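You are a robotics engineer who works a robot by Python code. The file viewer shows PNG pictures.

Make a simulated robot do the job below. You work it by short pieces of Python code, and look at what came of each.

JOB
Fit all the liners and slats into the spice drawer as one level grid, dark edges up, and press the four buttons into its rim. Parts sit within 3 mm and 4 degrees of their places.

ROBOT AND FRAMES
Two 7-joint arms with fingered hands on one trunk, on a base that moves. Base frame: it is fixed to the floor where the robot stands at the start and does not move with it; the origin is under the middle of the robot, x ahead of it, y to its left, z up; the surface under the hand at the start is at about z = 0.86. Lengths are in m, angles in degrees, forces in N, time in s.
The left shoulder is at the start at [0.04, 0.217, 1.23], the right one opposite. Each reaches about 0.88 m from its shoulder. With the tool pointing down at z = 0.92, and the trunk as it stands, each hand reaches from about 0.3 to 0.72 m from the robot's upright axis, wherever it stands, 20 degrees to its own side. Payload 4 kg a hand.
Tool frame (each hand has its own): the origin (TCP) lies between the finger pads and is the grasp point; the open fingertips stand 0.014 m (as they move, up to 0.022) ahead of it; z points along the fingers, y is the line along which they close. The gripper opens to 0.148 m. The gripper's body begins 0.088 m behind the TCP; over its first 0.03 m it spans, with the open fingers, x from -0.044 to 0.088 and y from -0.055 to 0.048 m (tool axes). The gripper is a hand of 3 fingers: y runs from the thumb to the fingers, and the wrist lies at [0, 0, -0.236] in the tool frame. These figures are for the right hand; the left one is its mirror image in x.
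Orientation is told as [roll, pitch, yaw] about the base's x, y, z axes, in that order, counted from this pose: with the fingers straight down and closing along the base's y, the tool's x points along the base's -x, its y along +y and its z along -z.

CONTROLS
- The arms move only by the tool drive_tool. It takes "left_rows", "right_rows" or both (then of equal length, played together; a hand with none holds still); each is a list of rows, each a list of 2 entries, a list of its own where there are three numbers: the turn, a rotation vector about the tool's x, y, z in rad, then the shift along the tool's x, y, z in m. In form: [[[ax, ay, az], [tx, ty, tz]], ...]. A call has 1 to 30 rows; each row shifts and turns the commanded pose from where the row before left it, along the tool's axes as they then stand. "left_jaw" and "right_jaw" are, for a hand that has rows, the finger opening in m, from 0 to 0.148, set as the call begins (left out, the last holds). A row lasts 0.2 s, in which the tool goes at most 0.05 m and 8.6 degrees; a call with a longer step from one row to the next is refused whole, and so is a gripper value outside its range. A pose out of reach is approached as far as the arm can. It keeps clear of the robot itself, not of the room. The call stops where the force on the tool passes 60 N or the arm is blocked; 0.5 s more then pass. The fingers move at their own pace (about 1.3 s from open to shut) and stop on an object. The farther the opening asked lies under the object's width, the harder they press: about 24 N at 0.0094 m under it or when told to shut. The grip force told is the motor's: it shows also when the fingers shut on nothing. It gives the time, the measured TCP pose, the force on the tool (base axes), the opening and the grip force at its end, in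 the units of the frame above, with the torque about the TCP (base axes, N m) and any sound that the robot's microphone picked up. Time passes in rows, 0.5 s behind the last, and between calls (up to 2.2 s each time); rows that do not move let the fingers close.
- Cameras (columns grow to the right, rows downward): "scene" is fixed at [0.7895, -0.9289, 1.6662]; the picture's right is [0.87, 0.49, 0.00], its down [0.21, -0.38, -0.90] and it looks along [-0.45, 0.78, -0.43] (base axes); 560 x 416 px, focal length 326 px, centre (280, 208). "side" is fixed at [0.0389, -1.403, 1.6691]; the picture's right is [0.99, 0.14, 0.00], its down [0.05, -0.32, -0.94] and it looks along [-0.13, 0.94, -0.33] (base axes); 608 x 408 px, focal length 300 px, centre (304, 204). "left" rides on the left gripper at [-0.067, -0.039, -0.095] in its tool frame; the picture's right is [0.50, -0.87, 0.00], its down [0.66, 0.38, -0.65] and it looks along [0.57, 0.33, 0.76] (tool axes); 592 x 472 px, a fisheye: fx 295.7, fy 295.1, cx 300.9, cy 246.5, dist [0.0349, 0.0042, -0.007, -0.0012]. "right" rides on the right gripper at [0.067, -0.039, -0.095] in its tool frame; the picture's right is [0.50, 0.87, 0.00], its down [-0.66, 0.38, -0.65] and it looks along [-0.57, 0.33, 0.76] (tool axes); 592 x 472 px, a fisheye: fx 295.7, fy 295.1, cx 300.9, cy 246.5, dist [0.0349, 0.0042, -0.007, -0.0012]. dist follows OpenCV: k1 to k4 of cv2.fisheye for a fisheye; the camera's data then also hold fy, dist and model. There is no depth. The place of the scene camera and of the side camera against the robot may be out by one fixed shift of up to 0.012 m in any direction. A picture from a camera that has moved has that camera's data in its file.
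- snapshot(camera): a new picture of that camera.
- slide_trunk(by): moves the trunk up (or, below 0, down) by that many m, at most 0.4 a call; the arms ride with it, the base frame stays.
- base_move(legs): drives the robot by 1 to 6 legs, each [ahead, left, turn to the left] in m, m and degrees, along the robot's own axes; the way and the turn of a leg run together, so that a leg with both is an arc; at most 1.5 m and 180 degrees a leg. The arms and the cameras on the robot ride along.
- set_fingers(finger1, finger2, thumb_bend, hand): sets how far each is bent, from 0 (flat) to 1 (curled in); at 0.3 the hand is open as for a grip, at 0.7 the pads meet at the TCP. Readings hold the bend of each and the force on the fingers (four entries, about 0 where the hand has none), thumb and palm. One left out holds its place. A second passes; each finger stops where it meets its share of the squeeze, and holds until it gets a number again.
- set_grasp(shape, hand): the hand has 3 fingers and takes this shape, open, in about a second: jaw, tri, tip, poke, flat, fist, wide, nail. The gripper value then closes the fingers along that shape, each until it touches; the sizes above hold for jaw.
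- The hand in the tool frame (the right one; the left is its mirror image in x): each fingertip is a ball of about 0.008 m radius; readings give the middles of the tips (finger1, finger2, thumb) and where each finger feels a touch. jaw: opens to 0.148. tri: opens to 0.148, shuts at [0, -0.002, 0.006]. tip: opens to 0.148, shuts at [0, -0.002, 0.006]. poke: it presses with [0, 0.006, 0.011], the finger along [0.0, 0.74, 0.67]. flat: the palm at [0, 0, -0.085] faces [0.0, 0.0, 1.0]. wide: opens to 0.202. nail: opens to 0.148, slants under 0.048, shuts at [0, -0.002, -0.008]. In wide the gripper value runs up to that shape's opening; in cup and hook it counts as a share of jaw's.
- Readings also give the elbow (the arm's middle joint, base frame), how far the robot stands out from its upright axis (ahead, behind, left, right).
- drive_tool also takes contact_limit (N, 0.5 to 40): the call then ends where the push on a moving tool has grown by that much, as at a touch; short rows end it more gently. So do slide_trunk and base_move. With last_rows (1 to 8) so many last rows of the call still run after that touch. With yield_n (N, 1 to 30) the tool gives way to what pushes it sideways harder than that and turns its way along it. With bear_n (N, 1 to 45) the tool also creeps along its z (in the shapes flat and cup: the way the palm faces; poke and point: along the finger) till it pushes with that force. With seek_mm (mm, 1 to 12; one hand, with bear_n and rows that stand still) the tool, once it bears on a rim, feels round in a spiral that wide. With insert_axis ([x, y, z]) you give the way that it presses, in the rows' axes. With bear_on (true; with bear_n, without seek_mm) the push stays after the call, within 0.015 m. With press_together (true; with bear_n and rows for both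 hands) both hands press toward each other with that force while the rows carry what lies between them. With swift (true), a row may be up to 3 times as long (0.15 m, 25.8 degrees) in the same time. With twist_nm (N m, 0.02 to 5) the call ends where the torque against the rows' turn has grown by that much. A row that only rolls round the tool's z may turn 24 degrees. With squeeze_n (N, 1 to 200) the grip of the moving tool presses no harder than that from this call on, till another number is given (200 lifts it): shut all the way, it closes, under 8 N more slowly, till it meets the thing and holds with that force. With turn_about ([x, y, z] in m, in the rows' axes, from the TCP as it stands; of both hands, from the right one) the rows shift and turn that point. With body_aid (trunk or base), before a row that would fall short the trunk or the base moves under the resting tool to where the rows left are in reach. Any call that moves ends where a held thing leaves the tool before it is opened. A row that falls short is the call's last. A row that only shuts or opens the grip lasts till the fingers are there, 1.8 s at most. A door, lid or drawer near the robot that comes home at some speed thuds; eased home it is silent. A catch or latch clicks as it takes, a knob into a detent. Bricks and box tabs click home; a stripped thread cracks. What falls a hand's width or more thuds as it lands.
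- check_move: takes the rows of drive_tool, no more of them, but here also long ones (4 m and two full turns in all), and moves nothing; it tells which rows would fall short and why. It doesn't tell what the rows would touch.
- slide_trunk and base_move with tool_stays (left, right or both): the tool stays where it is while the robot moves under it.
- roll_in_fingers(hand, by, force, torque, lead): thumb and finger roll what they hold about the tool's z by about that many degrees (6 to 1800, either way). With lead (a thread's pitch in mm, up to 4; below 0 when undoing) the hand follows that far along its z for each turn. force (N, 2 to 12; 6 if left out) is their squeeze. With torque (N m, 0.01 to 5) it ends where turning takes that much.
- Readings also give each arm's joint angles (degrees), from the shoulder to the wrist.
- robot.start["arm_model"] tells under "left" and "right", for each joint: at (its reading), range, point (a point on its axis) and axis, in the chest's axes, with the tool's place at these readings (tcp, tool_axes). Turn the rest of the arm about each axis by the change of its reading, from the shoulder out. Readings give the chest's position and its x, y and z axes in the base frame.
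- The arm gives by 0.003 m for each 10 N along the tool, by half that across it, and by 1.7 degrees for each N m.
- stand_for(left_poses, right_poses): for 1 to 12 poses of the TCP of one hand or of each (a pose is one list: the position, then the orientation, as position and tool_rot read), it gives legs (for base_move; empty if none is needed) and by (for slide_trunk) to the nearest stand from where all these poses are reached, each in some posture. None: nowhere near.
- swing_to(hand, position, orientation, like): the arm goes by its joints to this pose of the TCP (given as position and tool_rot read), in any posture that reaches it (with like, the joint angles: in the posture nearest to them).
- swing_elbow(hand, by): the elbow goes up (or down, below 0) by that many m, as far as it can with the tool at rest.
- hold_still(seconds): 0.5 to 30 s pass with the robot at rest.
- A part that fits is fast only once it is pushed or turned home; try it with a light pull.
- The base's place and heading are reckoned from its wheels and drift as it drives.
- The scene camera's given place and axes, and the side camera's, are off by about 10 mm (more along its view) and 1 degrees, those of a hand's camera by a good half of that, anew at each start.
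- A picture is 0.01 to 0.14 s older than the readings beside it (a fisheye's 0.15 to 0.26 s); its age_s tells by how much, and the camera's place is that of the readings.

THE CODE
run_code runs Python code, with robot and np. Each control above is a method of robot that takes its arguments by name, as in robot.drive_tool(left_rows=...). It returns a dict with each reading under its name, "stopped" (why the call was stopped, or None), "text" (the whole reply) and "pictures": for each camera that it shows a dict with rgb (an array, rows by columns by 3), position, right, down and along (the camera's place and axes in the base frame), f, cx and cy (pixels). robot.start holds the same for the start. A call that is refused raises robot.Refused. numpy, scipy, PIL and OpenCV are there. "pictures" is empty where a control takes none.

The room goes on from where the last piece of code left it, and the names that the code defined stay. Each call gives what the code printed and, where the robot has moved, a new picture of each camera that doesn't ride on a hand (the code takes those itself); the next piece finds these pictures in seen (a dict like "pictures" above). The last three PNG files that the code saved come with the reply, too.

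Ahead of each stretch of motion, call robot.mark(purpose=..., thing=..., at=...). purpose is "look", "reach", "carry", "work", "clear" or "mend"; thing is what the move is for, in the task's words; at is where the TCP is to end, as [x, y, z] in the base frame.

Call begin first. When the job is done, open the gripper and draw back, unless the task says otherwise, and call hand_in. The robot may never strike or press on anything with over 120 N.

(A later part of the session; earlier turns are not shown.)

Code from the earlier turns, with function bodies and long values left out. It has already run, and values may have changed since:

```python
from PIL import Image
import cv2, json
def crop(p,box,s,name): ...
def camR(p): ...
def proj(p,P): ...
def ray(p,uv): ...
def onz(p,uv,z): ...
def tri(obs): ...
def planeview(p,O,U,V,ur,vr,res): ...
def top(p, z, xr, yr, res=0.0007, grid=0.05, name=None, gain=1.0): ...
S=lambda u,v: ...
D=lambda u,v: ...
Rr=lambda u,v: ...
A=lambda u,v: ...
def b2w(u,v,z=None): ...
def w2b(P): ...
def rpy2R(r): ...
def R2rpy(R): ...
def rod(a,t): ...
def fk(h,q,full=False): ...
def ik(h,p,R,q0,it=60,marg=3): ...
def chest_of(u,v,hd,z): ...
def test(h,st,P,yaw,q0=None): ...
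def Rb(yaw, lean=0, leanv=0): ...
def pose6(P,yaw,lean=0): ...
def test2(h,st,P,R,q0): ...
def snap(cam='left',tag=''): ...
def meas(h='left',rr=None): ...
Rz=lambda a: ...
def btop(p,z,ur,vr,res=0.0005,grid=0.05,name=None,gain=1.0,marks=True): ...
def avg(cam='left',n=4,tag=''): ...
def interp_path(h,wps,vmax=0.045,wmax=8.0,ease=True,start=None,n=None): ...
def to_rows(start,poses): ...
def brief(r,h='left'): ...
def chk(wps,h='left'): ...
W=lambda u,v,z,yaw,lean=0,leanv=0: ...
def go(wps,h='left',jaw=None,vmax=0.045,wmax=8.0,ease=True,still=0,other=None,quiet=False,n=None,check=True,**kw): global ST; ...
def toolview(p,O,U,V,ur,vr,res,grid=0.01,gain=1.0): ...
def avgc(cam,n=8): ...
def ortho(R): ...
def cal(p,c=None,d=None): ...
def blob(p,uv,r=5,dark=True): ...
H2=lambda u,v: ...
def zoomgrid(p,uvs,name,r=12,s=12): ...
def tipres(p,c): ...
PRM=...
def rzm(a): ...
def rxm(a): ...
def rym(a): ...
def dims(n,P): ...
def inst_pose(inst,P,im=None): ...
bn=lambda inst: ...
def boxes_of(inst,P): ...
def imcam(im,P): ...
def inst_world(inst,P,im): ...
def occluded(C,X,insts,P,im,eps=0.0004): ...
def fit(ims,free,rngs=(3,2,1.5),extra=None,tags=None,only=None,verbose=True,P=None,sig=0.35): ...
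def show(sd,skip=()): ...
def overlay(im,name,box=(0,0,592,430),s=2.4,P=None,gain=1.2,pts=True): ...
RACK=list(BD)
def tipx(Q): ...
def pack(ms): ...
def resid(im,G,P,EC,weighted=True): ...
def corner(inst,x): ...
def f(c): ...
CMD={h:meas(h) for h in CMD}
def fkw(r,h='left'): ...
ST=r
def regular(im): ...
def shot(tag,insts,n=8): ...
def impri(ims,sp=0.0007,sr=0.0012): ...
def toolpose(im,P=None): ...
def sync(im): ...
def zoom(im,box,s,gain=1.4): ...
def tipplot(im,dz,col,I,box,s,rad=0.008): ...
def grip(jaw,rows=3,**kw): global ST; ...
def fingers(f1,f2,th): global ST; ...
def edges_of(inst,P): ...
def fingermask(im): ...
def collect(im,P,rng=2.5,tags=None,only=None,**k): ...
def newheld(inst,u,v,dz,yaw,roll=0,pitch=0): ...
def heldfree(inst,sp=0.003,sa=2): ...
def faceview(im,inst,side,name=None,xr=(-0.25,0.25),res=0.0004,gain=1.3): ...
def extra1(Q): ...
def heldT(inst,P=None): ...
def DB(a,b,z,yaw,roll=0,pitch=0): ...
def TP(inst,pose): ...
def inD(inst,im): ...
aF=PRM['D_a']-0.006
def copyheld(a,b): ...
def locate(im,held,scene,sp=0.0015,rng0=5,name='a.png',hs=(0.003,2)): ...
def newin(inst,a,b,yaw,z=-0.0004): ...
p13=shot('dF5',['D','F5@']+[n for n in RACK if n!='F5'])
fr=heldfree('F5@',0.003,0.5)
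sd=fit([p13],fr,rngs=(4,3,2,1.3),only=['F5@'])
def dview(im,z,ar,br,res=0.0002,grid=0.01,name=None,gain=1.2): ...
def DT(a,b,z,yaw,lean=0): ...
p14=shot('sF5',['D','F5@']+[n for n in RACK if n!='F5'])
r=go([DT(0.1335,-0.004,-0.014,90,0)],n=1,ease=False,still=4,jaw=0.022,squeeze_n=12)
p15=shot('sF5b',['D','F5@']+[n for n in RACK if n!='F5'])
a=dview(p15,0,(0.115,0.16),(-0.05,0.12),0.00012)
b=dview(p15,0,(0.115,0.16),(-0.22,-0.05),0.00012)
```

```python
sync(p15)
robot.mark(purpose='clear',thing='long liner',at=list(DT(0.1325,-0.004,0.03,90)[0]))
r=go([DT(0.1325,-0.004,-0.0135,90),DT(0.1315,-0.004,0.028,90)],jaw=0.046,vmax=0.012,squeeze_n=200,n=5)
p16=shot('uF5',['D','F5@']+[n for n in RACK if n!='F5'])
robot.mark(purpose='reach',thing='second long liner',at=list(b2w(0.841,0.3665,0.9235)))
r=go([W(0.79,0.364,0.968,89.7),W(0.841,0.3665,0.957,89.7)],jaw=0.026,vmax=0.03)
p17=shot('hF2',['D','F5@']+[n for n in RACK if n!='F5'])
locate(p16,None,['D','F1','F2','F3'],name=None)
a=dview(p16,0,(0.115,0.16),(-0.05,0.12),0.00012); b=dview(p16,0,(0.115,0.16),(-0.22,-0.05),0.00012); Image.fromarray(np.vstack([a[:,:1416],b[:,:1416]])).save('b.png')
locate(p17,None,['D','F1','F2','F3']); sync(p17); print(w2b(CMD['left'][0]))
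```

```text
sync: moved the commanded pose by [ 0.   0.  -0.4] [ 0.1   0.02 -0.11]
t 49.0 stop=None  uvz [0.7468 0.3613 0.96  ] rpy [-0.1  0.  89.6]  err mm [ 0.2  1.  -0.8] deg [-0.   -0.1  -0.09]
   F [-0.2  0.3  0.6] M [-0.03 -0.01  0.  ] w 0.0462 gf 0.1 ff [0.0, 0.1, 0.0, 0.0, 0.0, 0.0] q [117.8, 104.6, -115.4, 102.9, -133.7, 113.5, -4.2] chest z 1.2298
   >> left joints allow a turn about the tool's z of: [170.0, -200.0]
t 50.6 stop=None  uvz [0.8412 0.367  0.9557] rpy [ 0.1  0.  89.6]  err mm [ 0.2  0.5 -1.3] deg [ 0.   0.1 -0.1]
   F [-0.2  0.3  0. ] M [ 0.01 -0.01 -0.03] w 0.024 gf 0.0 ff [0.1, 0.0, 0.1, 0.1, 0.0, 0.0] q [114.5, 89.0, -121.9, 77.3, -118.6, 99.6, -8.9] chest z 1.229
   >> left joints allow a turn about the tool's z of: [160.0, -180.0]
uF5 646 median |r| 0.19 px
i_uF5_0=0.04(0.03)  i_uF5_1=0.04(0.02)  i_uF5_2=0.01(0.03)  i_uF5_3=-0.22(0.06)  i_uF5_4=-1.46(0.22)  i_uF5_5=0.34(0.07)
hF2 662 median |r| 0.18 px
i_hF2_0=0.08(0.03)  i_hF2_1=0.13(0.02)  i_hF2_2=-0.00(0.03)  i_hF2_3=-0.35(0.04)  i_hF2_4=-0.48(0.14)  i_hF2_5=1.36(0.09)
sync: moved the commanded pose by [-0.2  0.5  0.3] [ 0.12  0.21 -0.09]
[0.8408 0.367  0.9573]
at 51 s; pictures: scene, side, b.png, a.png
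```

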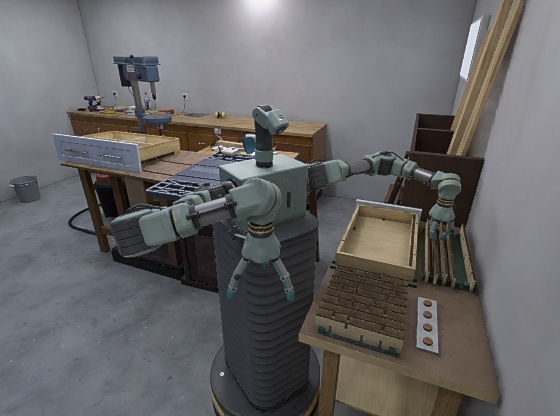

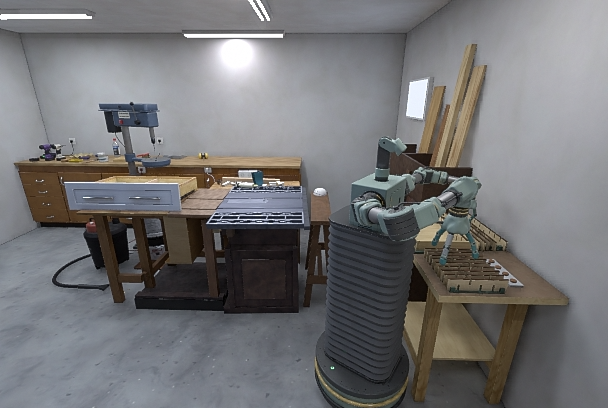

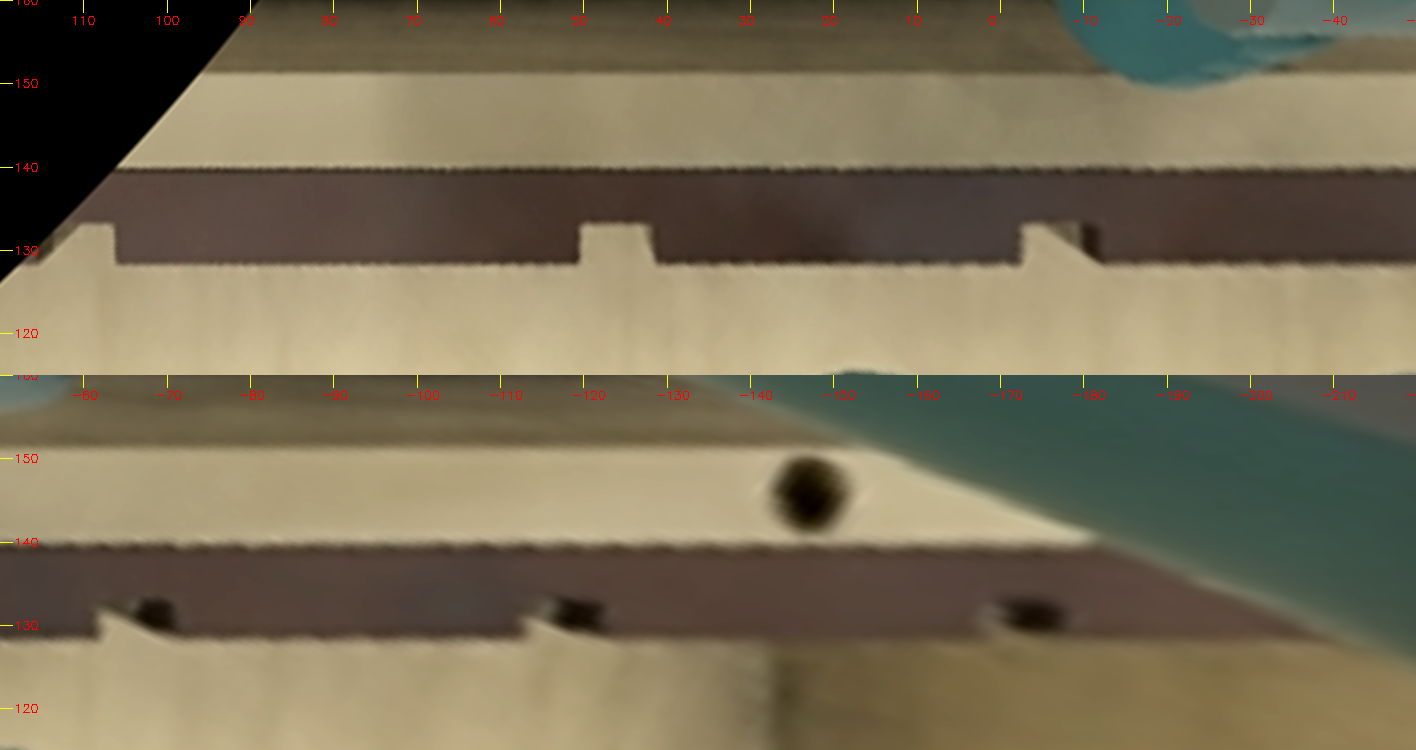

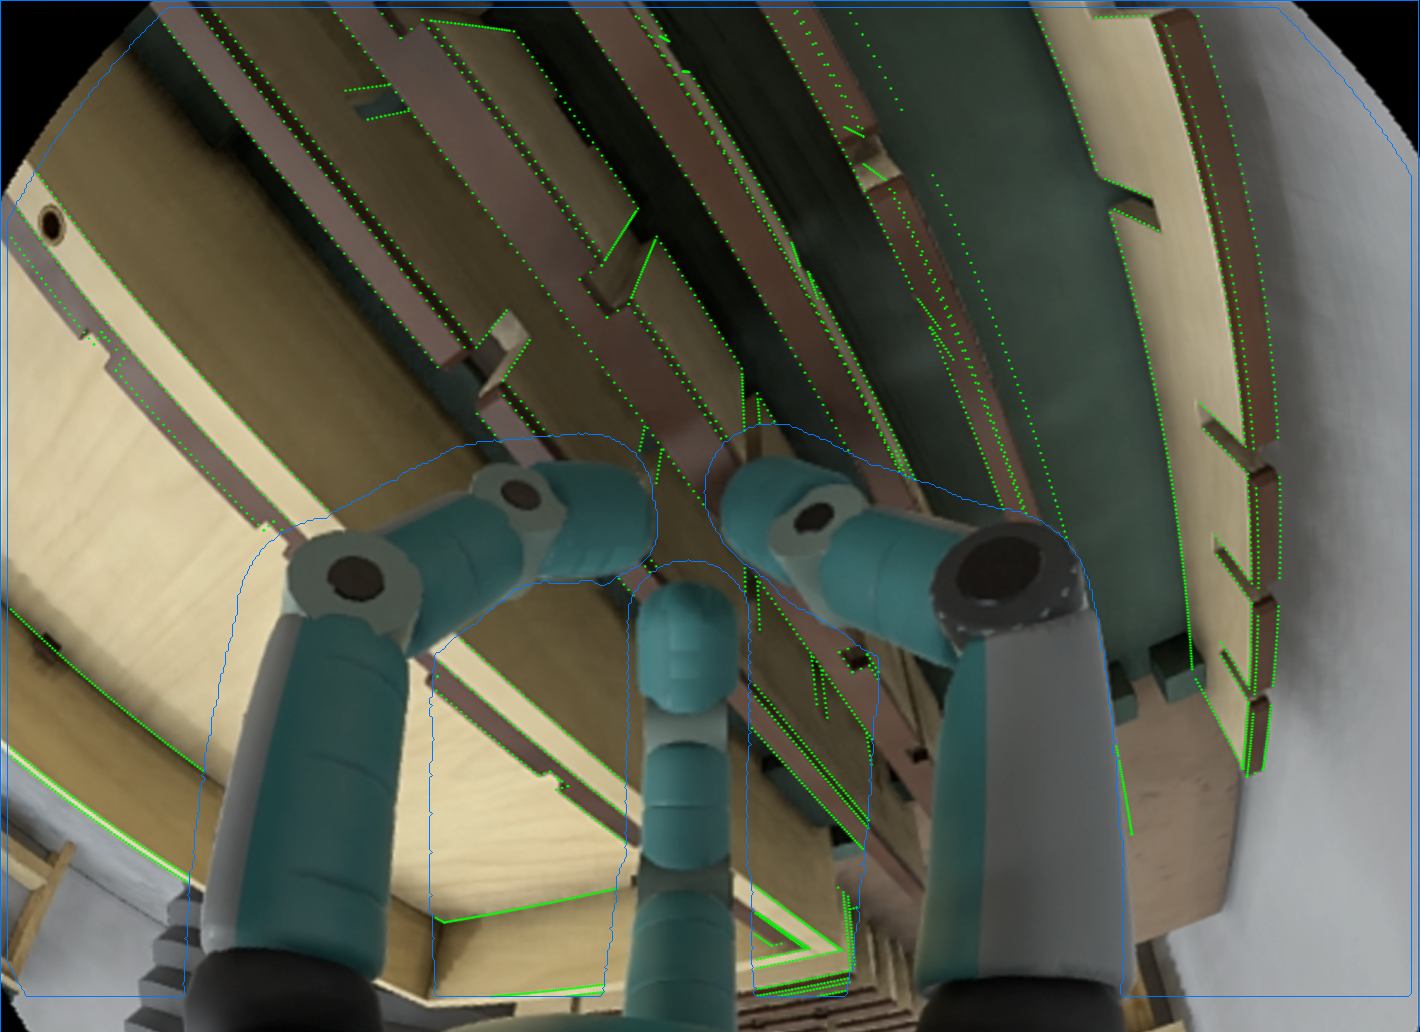

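```python
r=go([W(0.8408,0.3668,0.9232,89.7)],vmax=0.008,ease=False,contact_limit=6)
print(r['left_fingertips'],r.get('left_touch'))
if w2b(meas()[0])[2]<0.9262:
    r=fingers(0.65,0.65,0.75)
p18=shot('gF2',['D','F5@']+[n for n in RACK if n!='F5'])
Image.fromarray(zoom(p18,np.array([0,0,592,430]),2.3,1.4)).save('a.png')
```

```text
t 52.4 stop=None  uvz [0.8398 0.3664 0.9244] rpy [-0.1  0.4 90. ]  err mm [-1.  -0.4  1.2] deg [-0.4 -0.1  0.3]
   F [0.5 0.7 4.1] M [ 0.06  0.05 -0.01] w 0.0249 gf 0.1 ff [2.5, 0.8, 0.0, 0.0, 0.9, 0.0] q [109.4, 88.0, -123.7, 76.3, -112.3, 90.3, -5.1] chest z 1.2285
   >> left joints allow a turn about the tool's z of: [160.0, -170.0]
[[-0.0186, 0.0103, 0.0065], [0.0177, 0.0095, 0.0056], [-0.0005, -0.0194, 0.0073]] [[-0.0319, 0.0246, -0.0018], [0.0323, 0.0243, -0.0022], [0.0007, -0.0335, -0.0027]]
t 53.6 stop=None  uvz [0.842  0.3664 0.9233] rpy [-0.1  0.5 90. ]  err mm [ 1.2 -0.4  0.1] deg [-0.5 -0.1  0.3]
   F [ 1.3 -0.2  2. ] M [-0.03 -0.07  0.  ] w 0.0167 gf 9.4 ff [4.1, 4.8, 0.1, 0.0, 10.0, 0.1] q [109.4, 88.1, -123.7, 76.5, -112.2, 90.1, -5.0] chest z 1.2284
   bend [0.62, 0.64, 0.68] tips [[-0.0222, 0.0081, 0.0062], [0.0183, 0.0084, 0.0051], [0.0003, -0.0142, 0.0078]] touch [[-0.0226, 0.0014, 0.0052], [0.0173, 0.0029, 0.0042], [-0.0002, -0.0103, 0.0076]]
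at 54 s; pictures: scene, side, a.png
```

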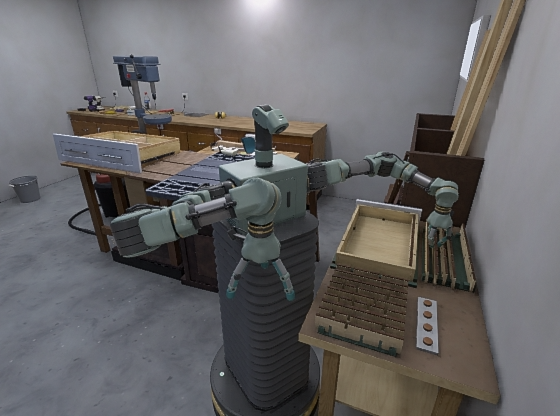

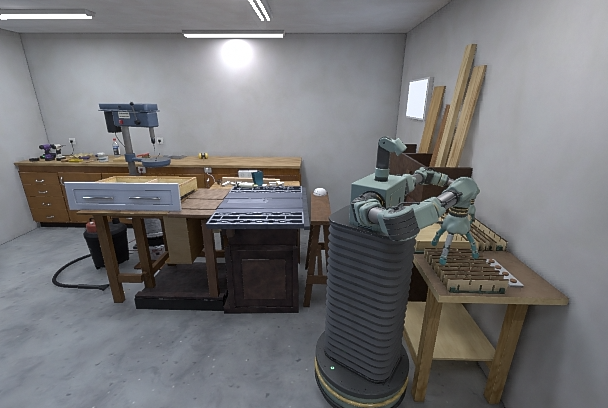

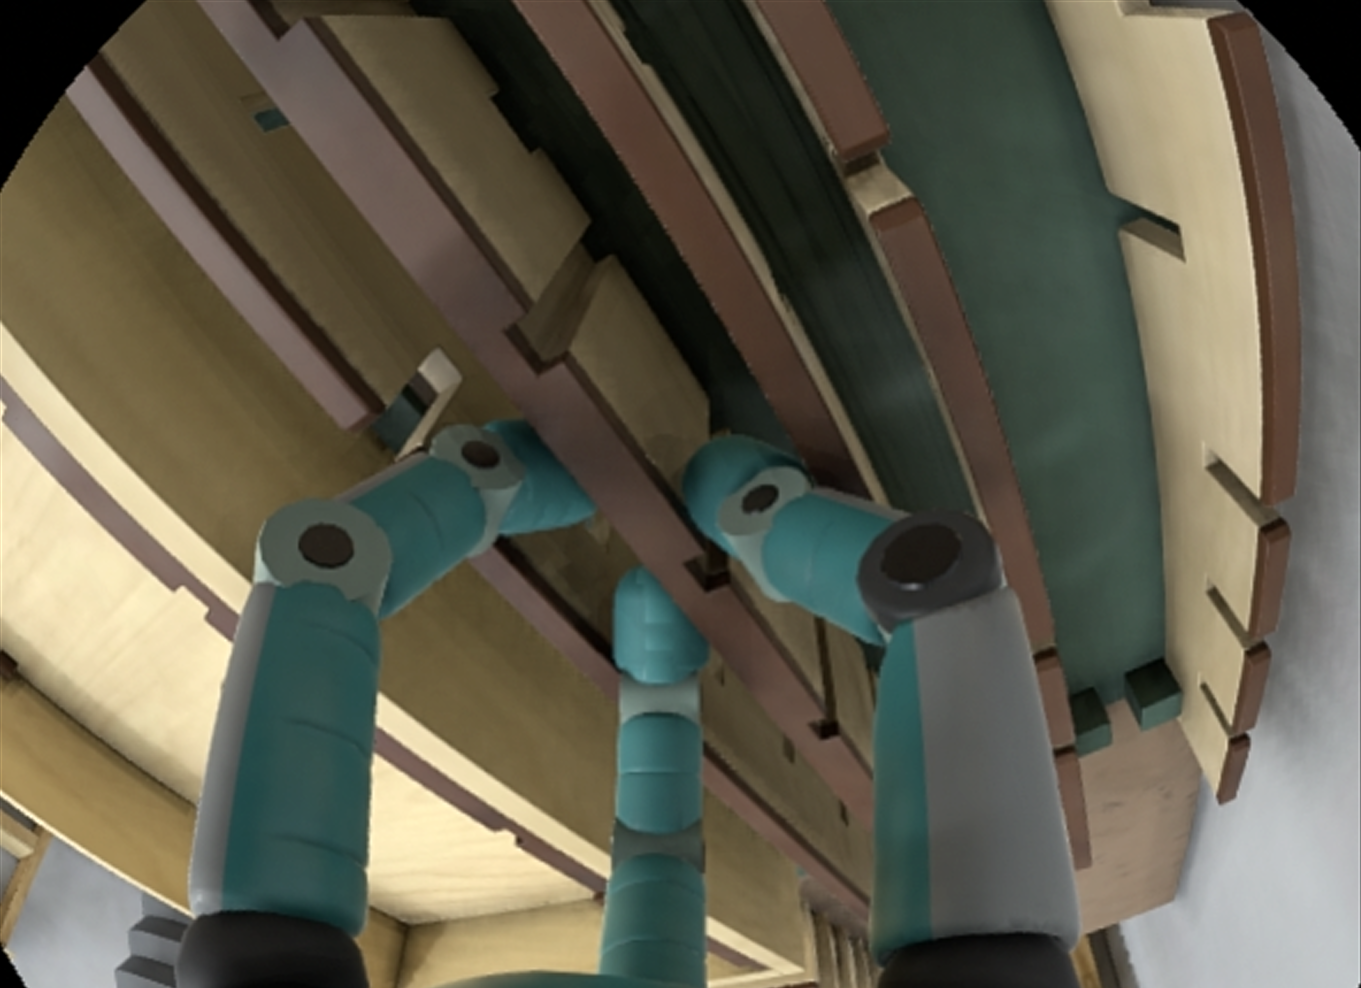

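```python
robot.mark(purpose='carry',thing='second long liner',at=list(DT(-0.137,0.003,0.018,90)[0]))
def trunk(by,**kw):
    global ST
    r=robot.slide_trunk(by=by,**kw); ST=r
    for h in CMD:
        if kw.get('tool_stays') not in (h,'both'): CMD[h]=(CMD[h][0]+[0,0,by],CMD[h][1])
    brief(r); print('   tips',r['left_fingertips'],'touch',r.get('left_touch')); return r
r=trunk(0.085)
newheld('F2#a',-0.003,-0.004,0.002,0.)
p19=shot('cF2',['D','F5@','F2#a','F1','F3','F4','F6']+RACK[6:])
newin('F5@',aF,0,90,-0.001)
sd=fit([p19],impri([p19],0.002,0.002),rngs=(6,3,2,1.3),only=['D','F5@']); show(sd)
sd=fit([p19],heldfree('F2#a'),rngs=(10,6,3,2,1.3),only=['F2#a']); show(sd); inD('F2#a',p19); overlay(p19,'a.png'); sync(p19)
chk([TP('F2#a',DB(-0.06,0,0.072,97.5)),TP('F2#a',DB(-0.09,0,0.068,97.5)),TP('F2#a',DB(-0.092,0,0.04,97.5)),TP('F2#a',DB(-aF+0.004,0,0.024,90)),TP('F2#a',DB(-aF,0,0.016,90,1.5))])
```

```text
t 55.2 stop=the held thing left the tool; the commanded pose is now the measured one  uvz [0.8408 0.3658 0.9936] rpy [ 0.   0.4 90.1]  err mm [  0.   -1.  -14.6] deg [-0.4  0.   0.4]
   F [-0.2  0.7 -0.5] M [-0.07 -0.08 -0.01] w 0.0063 gf 0.1 ff [0.1, 0.0, 0.1, 0.0, 0.0, 0.0] q [107.2, 88.3, -120.9, 76.6, -113.0, 91.2, -5.4] chest z 1.2963
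   tips [[-0.0157, 0.0094, 0.0062], [0.0144, 0.0087, 0.0065], [0.0004, -0.0069, 0.0038]] touch None
cF2 157 median |r| 0.48 px
i_cF2_0=-0.06(0.09)  i_cF2_1=0.04(0.09)  i_cF2_2=0.02(0.08)  i_cF2_3=5.34(0.59)  i_cF2_4=-1.95(1.54)  i_cF2_5=4.39(0.94)
cF2 99 median |r| 0.09 px
F2#a_u=-4.32(1.19)  F2#a_v=-4.35(0.57)  F2#a_dz=4.80(1.53)  F2#a_yaw=-0.31(0.25)  F2#a_roll=0.06(0.21)  F2#a_pitch=0.02(0.74)
F2#a in the drawer: mm [235.68  -4.12  69.41] yaw 90.09 pitch 0.41 roll 0.04  bottom ends [ 236.  -243.1   11.9] [235.3 234.    8.5]
sync: moved the commanded pose by [  5.6  -2.9 -10.8] [-0.39 -0.01  0.39]
every row is in reach
left fingertips at the last pose, as now bent (base frame): [[0.413, 0.441, 0.936], [0.417, 0.411, 0.936], [0.43, 0.427, 0.938]]
at 55 s; pictures: scene, side, a.png
```

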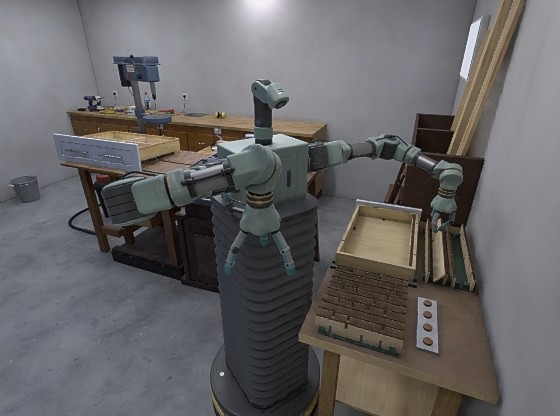

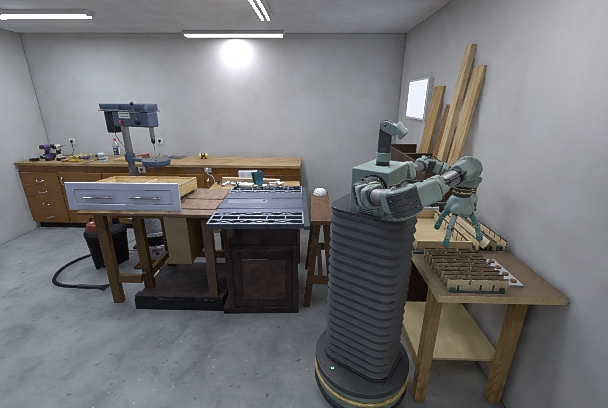

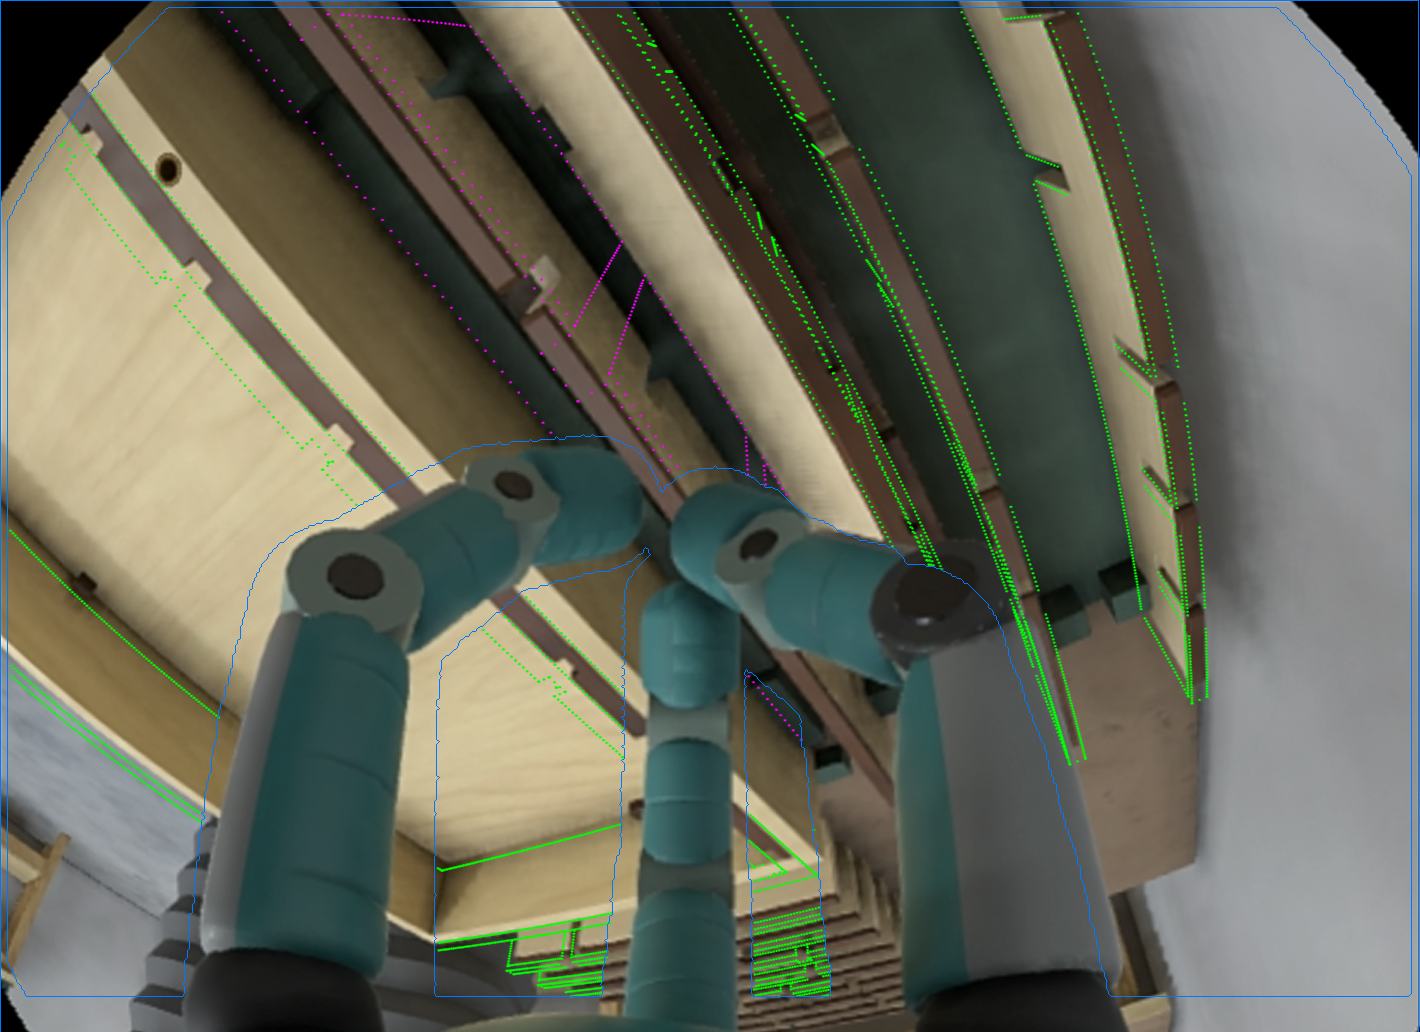

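```python
CMD['left']=meas(); CMD['right']=meas('right')
print(r['text'].split('right_position')[0]); print([l for l in r['text'].split('\n') if 'sound' in l or 'heard' in l])
for i in range(6): PRM['i_cF2_%d'%i]=0.
p19['insts']=['D','F5@','F1','F6']+RACK[6:]; p19.pop('mask',None)
sd=fit([p19],impri([p19],0.002,0.002),rngs=(4,3,2,1.3),only=['D','F5@']); show(sd)
Image.fromarray(zoom(p19,np.array([0,0,592,430]),2.3,1.6)).save('a.png')
sc=avgc('scene',10); crop({'rgb':np.clip(sc['rgb']*1.4,0,255).astype(np.uint8)},(405,200,495,305),10,'b.png')
sd_=avgc('side',10); crop({'rgb':np.clip(sd_['rgb']*1.4,0,255).astype(np.uint8)},(440,195,520,265),12,'c.png')
```

```text
time_s: 55.2
left_position: [0.7908, 0.4642, 0.9936]
left_tool_rot: [0.0, 0.4, 97.0]
left_force: [-0.3, 0.7, -0.5]
left_torque: [-0.06, -0.09, -0.01]
left_grip_width: 0.0063
left_gripper_force: 0.1
left_shape: fingers
left_bend: [0.65, 0.65, 0.69]
left_finger forces: [0.1, 0.0, 0.1, 0.0, 0.0, 0.0]
left_fingertips: [[-0.0157, 0.0094, 0.0062], [0.0144, 0.0087, 0.0065], [0.0004, -0.0069, 0.0038]]
left_joint angles: [107.2, 88.3, -120.9, 76.6, -113.0, 91.2, -5.4]
left_elbow: [0.5163, 0.505, 1.2938]

[]
cF2 158 median |r| 0.48 px
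i_cF2_0=-0.06(0.09)  i_cF2_1=0.04(0.09)  i_cF2_2=0.02(0.08)  i_cF2_3=5.33(0.59)  i_cF2_4=-1.98(1.53)  i_cF2_5=4.38(0.94)
at 55 s; pictures: a.png, b.png, c.png
```

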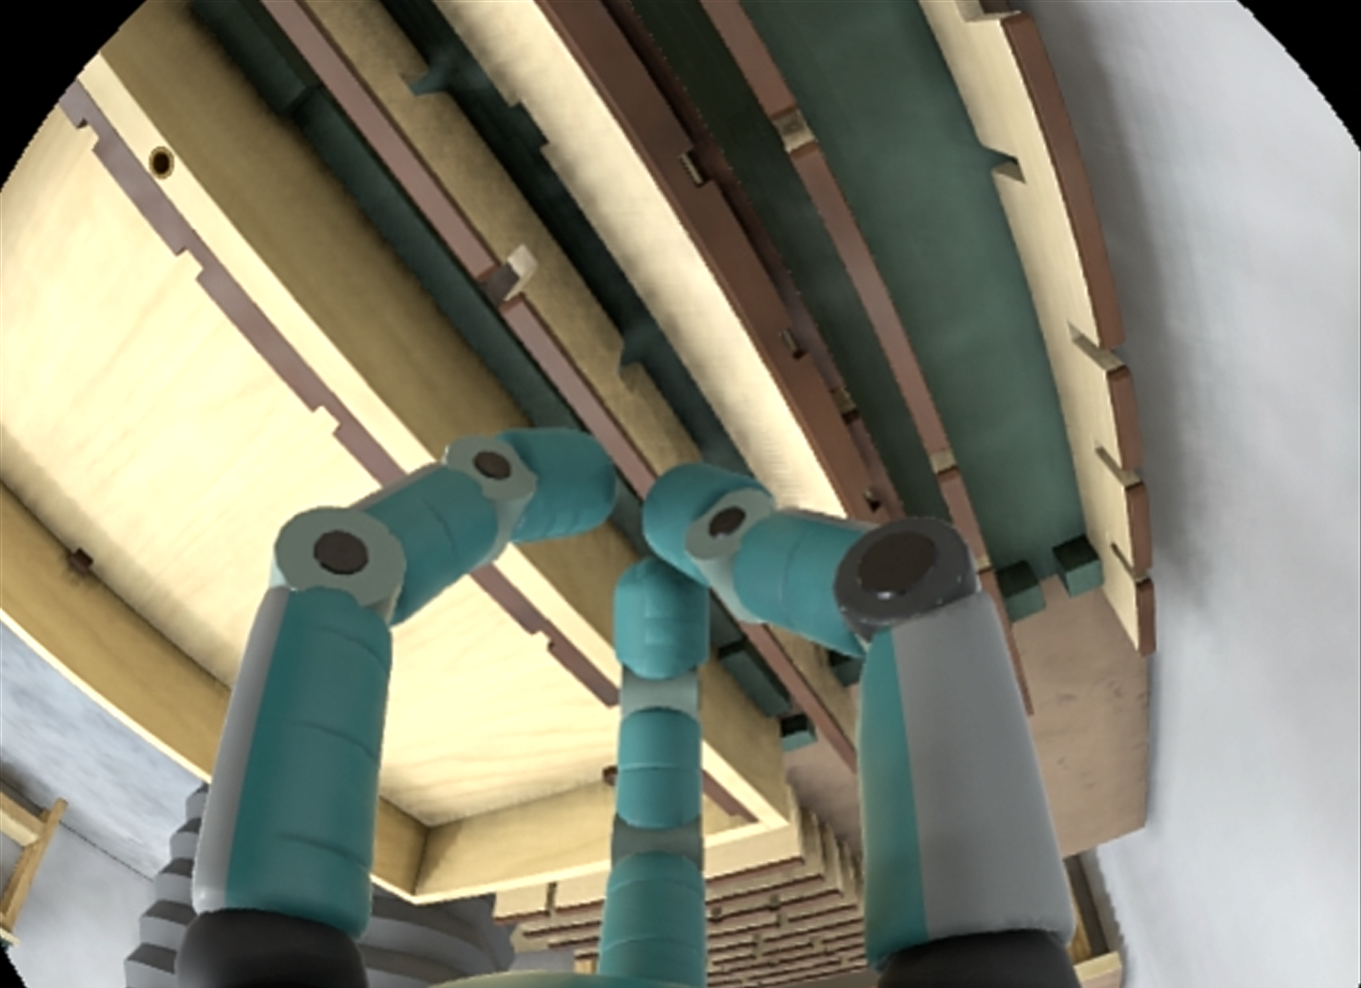

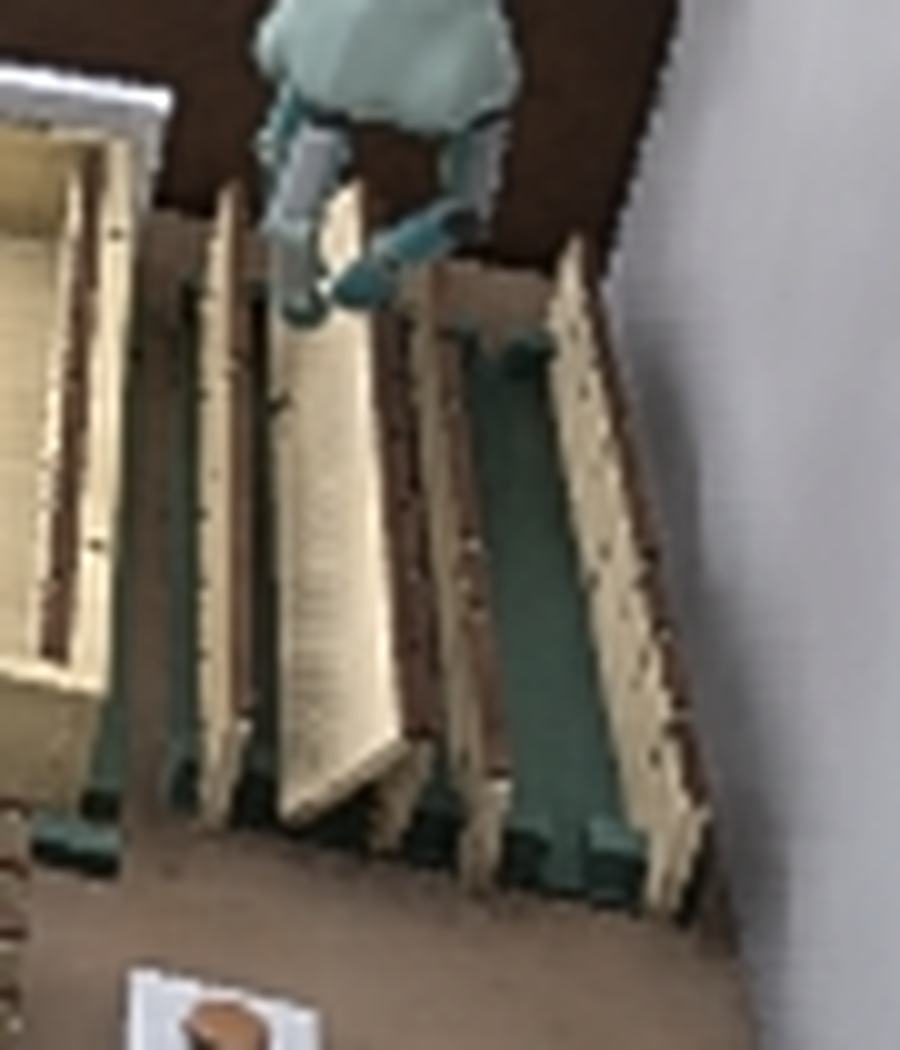

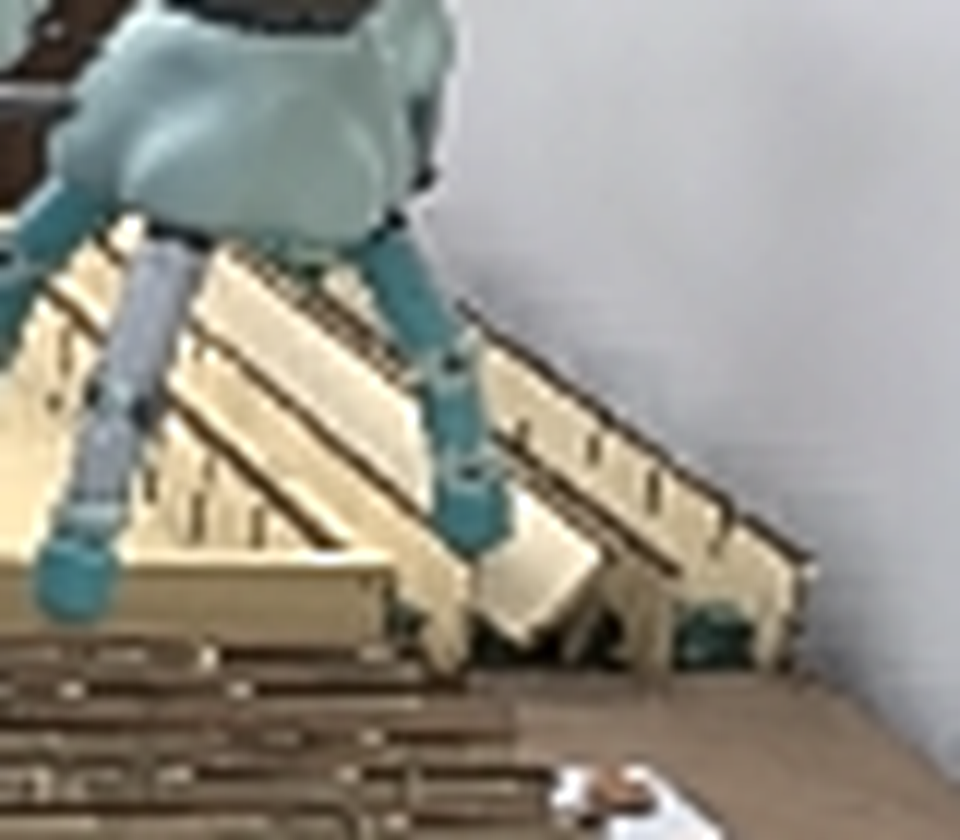

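```python
newin('F5@',aF,0,90,-0.001); print(aF,PRM['F5@_u'])
r=robot.hold_still(seconds=0.5); ST=r; brief(r); CMD['left']=meas()
p20=shot('mF2',['D','F5@','F1','F6']+RACK[6:])
sd=fit([p20],impri([p20],0.002,0.002),rngs=(3,2,1.3),only=['D','F5@']); show(sd)
overlay(p20,'a.png')
q=imcam(p20,PRM); print(w2b(q['position']))
btop(q,0.926,(0.78,1.0),(0.2,0.52),0.00025,grid=0.01,name='b.png',gain=1.5,marks=False);
```

```text
0.13352219226446682 0.7486281192970984
t 55.7 stop=None  uvz [0.8416 0.3673 0.9964] rpy [-0.2  0.5 90. ]  err mm [0.8 1.4 2.8] deg [-0.1 -0.2 -0.1]
   F [-0.3  0.9 -1.5] M [-0.01  0.   -0.02] w 0.0061 gf 0.1 ff [0.0, 0.0, 0.1, 0.0, 0.1, 0.0] q [107.4, 88.5, -120.4, 76.7, -113.5, 91.9, -5.6] chest z 1.2961
mF2 288 median |r| 0.11 px
i_mF2_0=0.04(0.06)  i_mF2_1=0.06(0.05)  i_mF2_2=0.02(0.05)  i_mF2_3=-0.36(0.24)  i_mF2_4=-1.20(0.35)  i_mF2_5=0.96(0.39)
[0.8872 0.432  1.0961]
at 56 s; pictures: scene, side, a.png, b.png
```

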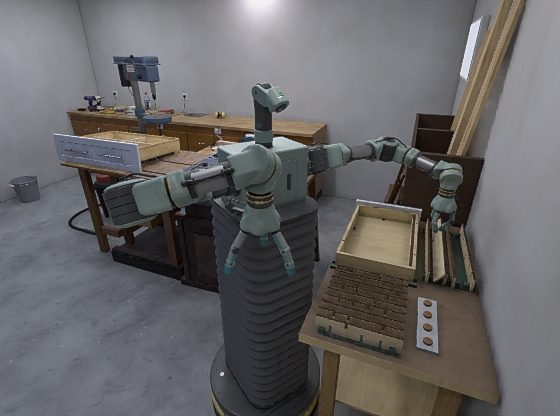

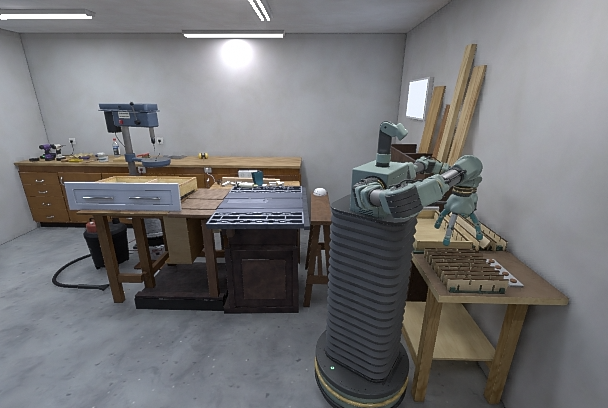

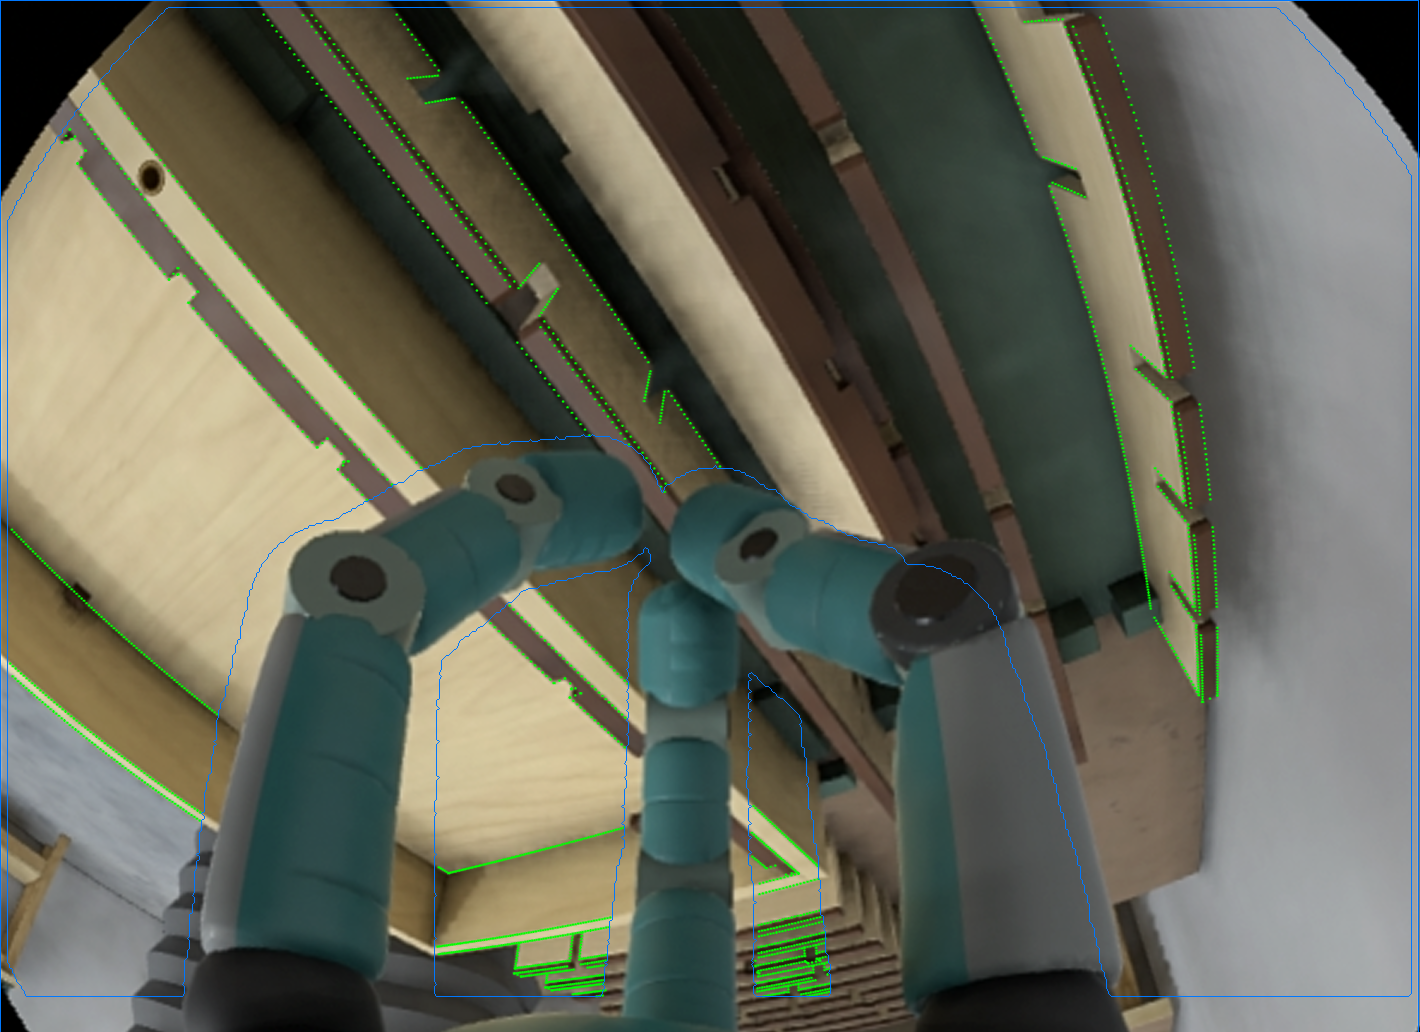

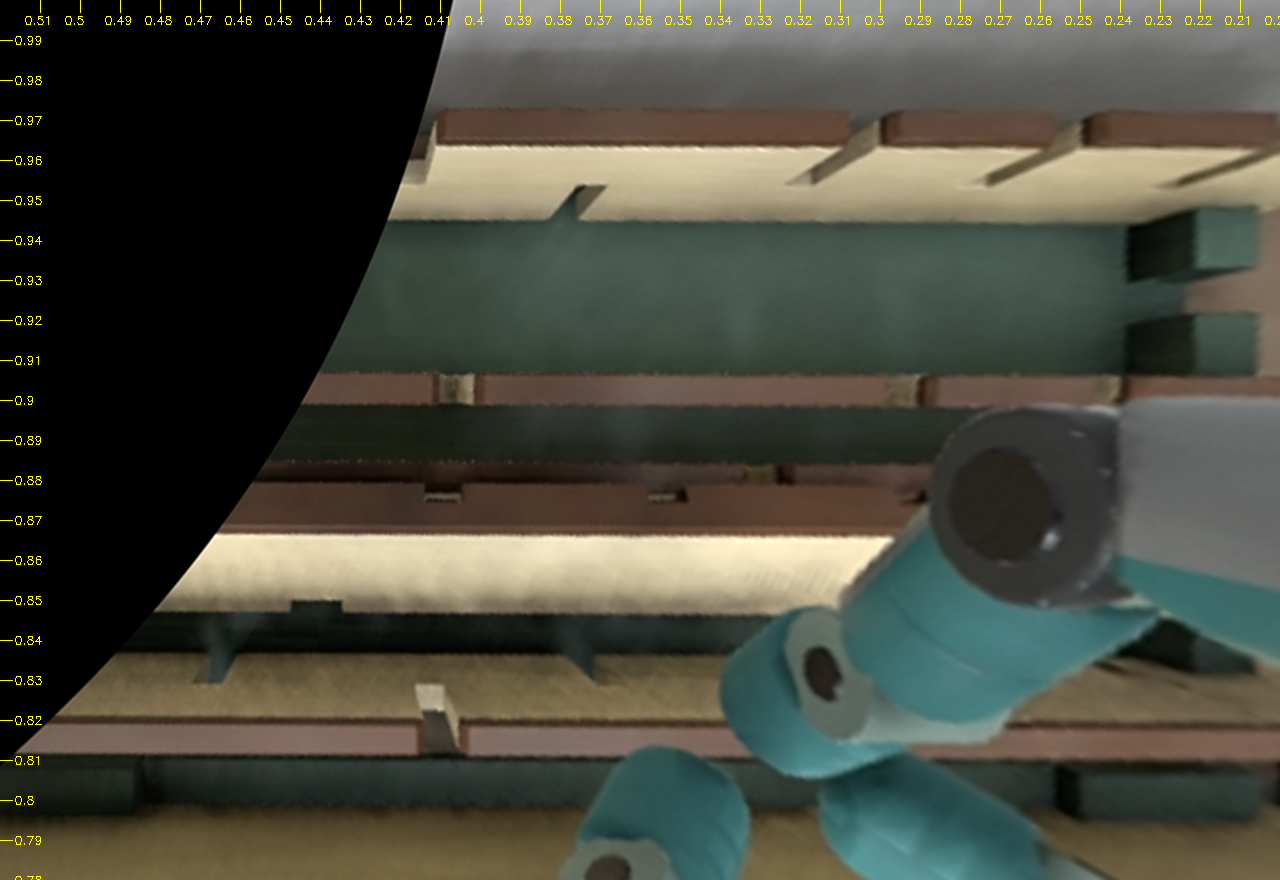

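```python
newheld('F2@m',0.8745,0.363,0.934,89.7,32,0)
for n,ro,u in(('F1',1.,0.815),('F3',3.,0.880),('F4',-3.5,0.9025),('F6',-1,0.9685)):
    newheld(n+'@r',u,PRM[n+'_v'],PRM['zr'],PRM[n+'_yaw'],ro*(1 if PRM[n+'_yaw']<180 else -1),0)
p20['insts']=['D','F5@','F2@m','F1@r','F3@r','F4@r','F6@r']+RACK[6:]
fr={'F2@m_u':.004,'F2@m_v':.004,'F2@m_dz':.006,'F2@m_yaw':.5,'F2@m_roll':8,'F2@m_pitch':.3}
sd=fit([p20],fr,rngs=(6,4,2.5,1.5),only=['F2@m']); show(sd)
fr={}
for n in('F1','F3','F4','F6'): fr.update({n+'@r_u':.003,n+'@r_v':.003,n+'@r_roll':3,n+'@r_yaw':.2})
sd=fit([p20],fr,rngs=(4,2.5,1.5),only=['F1@r','F3@r','F4@r','F6@r']); show(sd)
overlay(p20,'a.png',box=(100,0,592,330),s=2.9,gain=1.5)
def section(inst):
    o,R=inst_pose(inst,PRM); L,T=dims(bn(inst),PRM); return np.array([w2b(o+R@np.array([0,y,z]))[[0,2]] for y,z in((-T/2,0),(T/2,0),(T/2,-0.06),(-T/2,-0.06))])
for n in ('F1@r','F2@m','F3@r','F4@r','F6@r'): print(n,(section(n)*1e3).round(1).tolist())
q=imcam(p20,PRM)
# block between F5's and F6's slots: its near vertical face, from the rectified picture (v=0.238 at the foot, 0.2215 at the top, both seen at z=0.926)
C=w2b(q['position']); vb=C[1]+(0.238-C[1])*(C[2]-0.866)/(C[2]-0.926); print('face v',vb,'top z',C[2]-(vb-C[1])/(0.2215-C[1])*(C[2]-0.926))
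zb=C[2]-(vb-C[1])/(0.2215-C[1])*(C[2]-0.926); print('slot edges',[C[0]+(u-C[0])*(C[2]-zb)/(C[2]-0.926) for u in(0.9215,0.9325)])
```

```text
mF2 197 median |r| 0.13 px
F2@m_u=874.29(0.13)  F2@m_v=363.45(0.69)  F2@m_dz=932.70(1.14)  F2@m_yaw=89.71(0.06)  F2@m_roll=32.86(0.19)  F2@m_pitch=0.02(0.27)
mF2 450 median |r| 0.14 px
F1@r_u=814.73(0.09)  F1@r_v=363.70(0.33)  F1@r_roll=-0.12(0.11)  F1@r_yaw=89.66(0.06)  F3@r_u=880.52(0.15)  F3@r_v=374.17(3.00)  F3@r_roll=-2.96(3.00)  F3@r_yaw=269.62(0.14)  F4@r_u=902.41(0.10)  F4@r_v=359.94(1.63)  F4@r_roll=-3.80(2.73)  F4@r_yaw=89.81(0.07)  F6@r_u=969.24(0.08)  F6@r_v=369.38(0.22)  F6@r_roll=0.20(0.13)  F6@r_yaw=89.74(0.05)
F1@r [[818.6, 926.0], [810.9, 926.0], [811.0, 866.0], [818.7, 866.0]]
F2@m [[879.2, 929.5], [869.3, 935.9], [836.8, 885.5], [846.7, 879.1]]
F3@r [[876.7, 926.2], [884.4, 925.8], [881.3, 865.9], [873.6, 866.3]]
F4@r [[906.2, 926.3], [898.6, 925.8], [902.5, 865.9], [910.2, 866.4]]
F6@r [[973.1, 926.0], [965.4, 926.0], [965.2, 866.0], [972.9, 866.0]]
face v 0.169589925611159 top z 0.8840406554631809
slot edges [np.float64(0.9299533967556757), np.float64(0.9436663143363385)]
at 56 s; pictures: a.png
```

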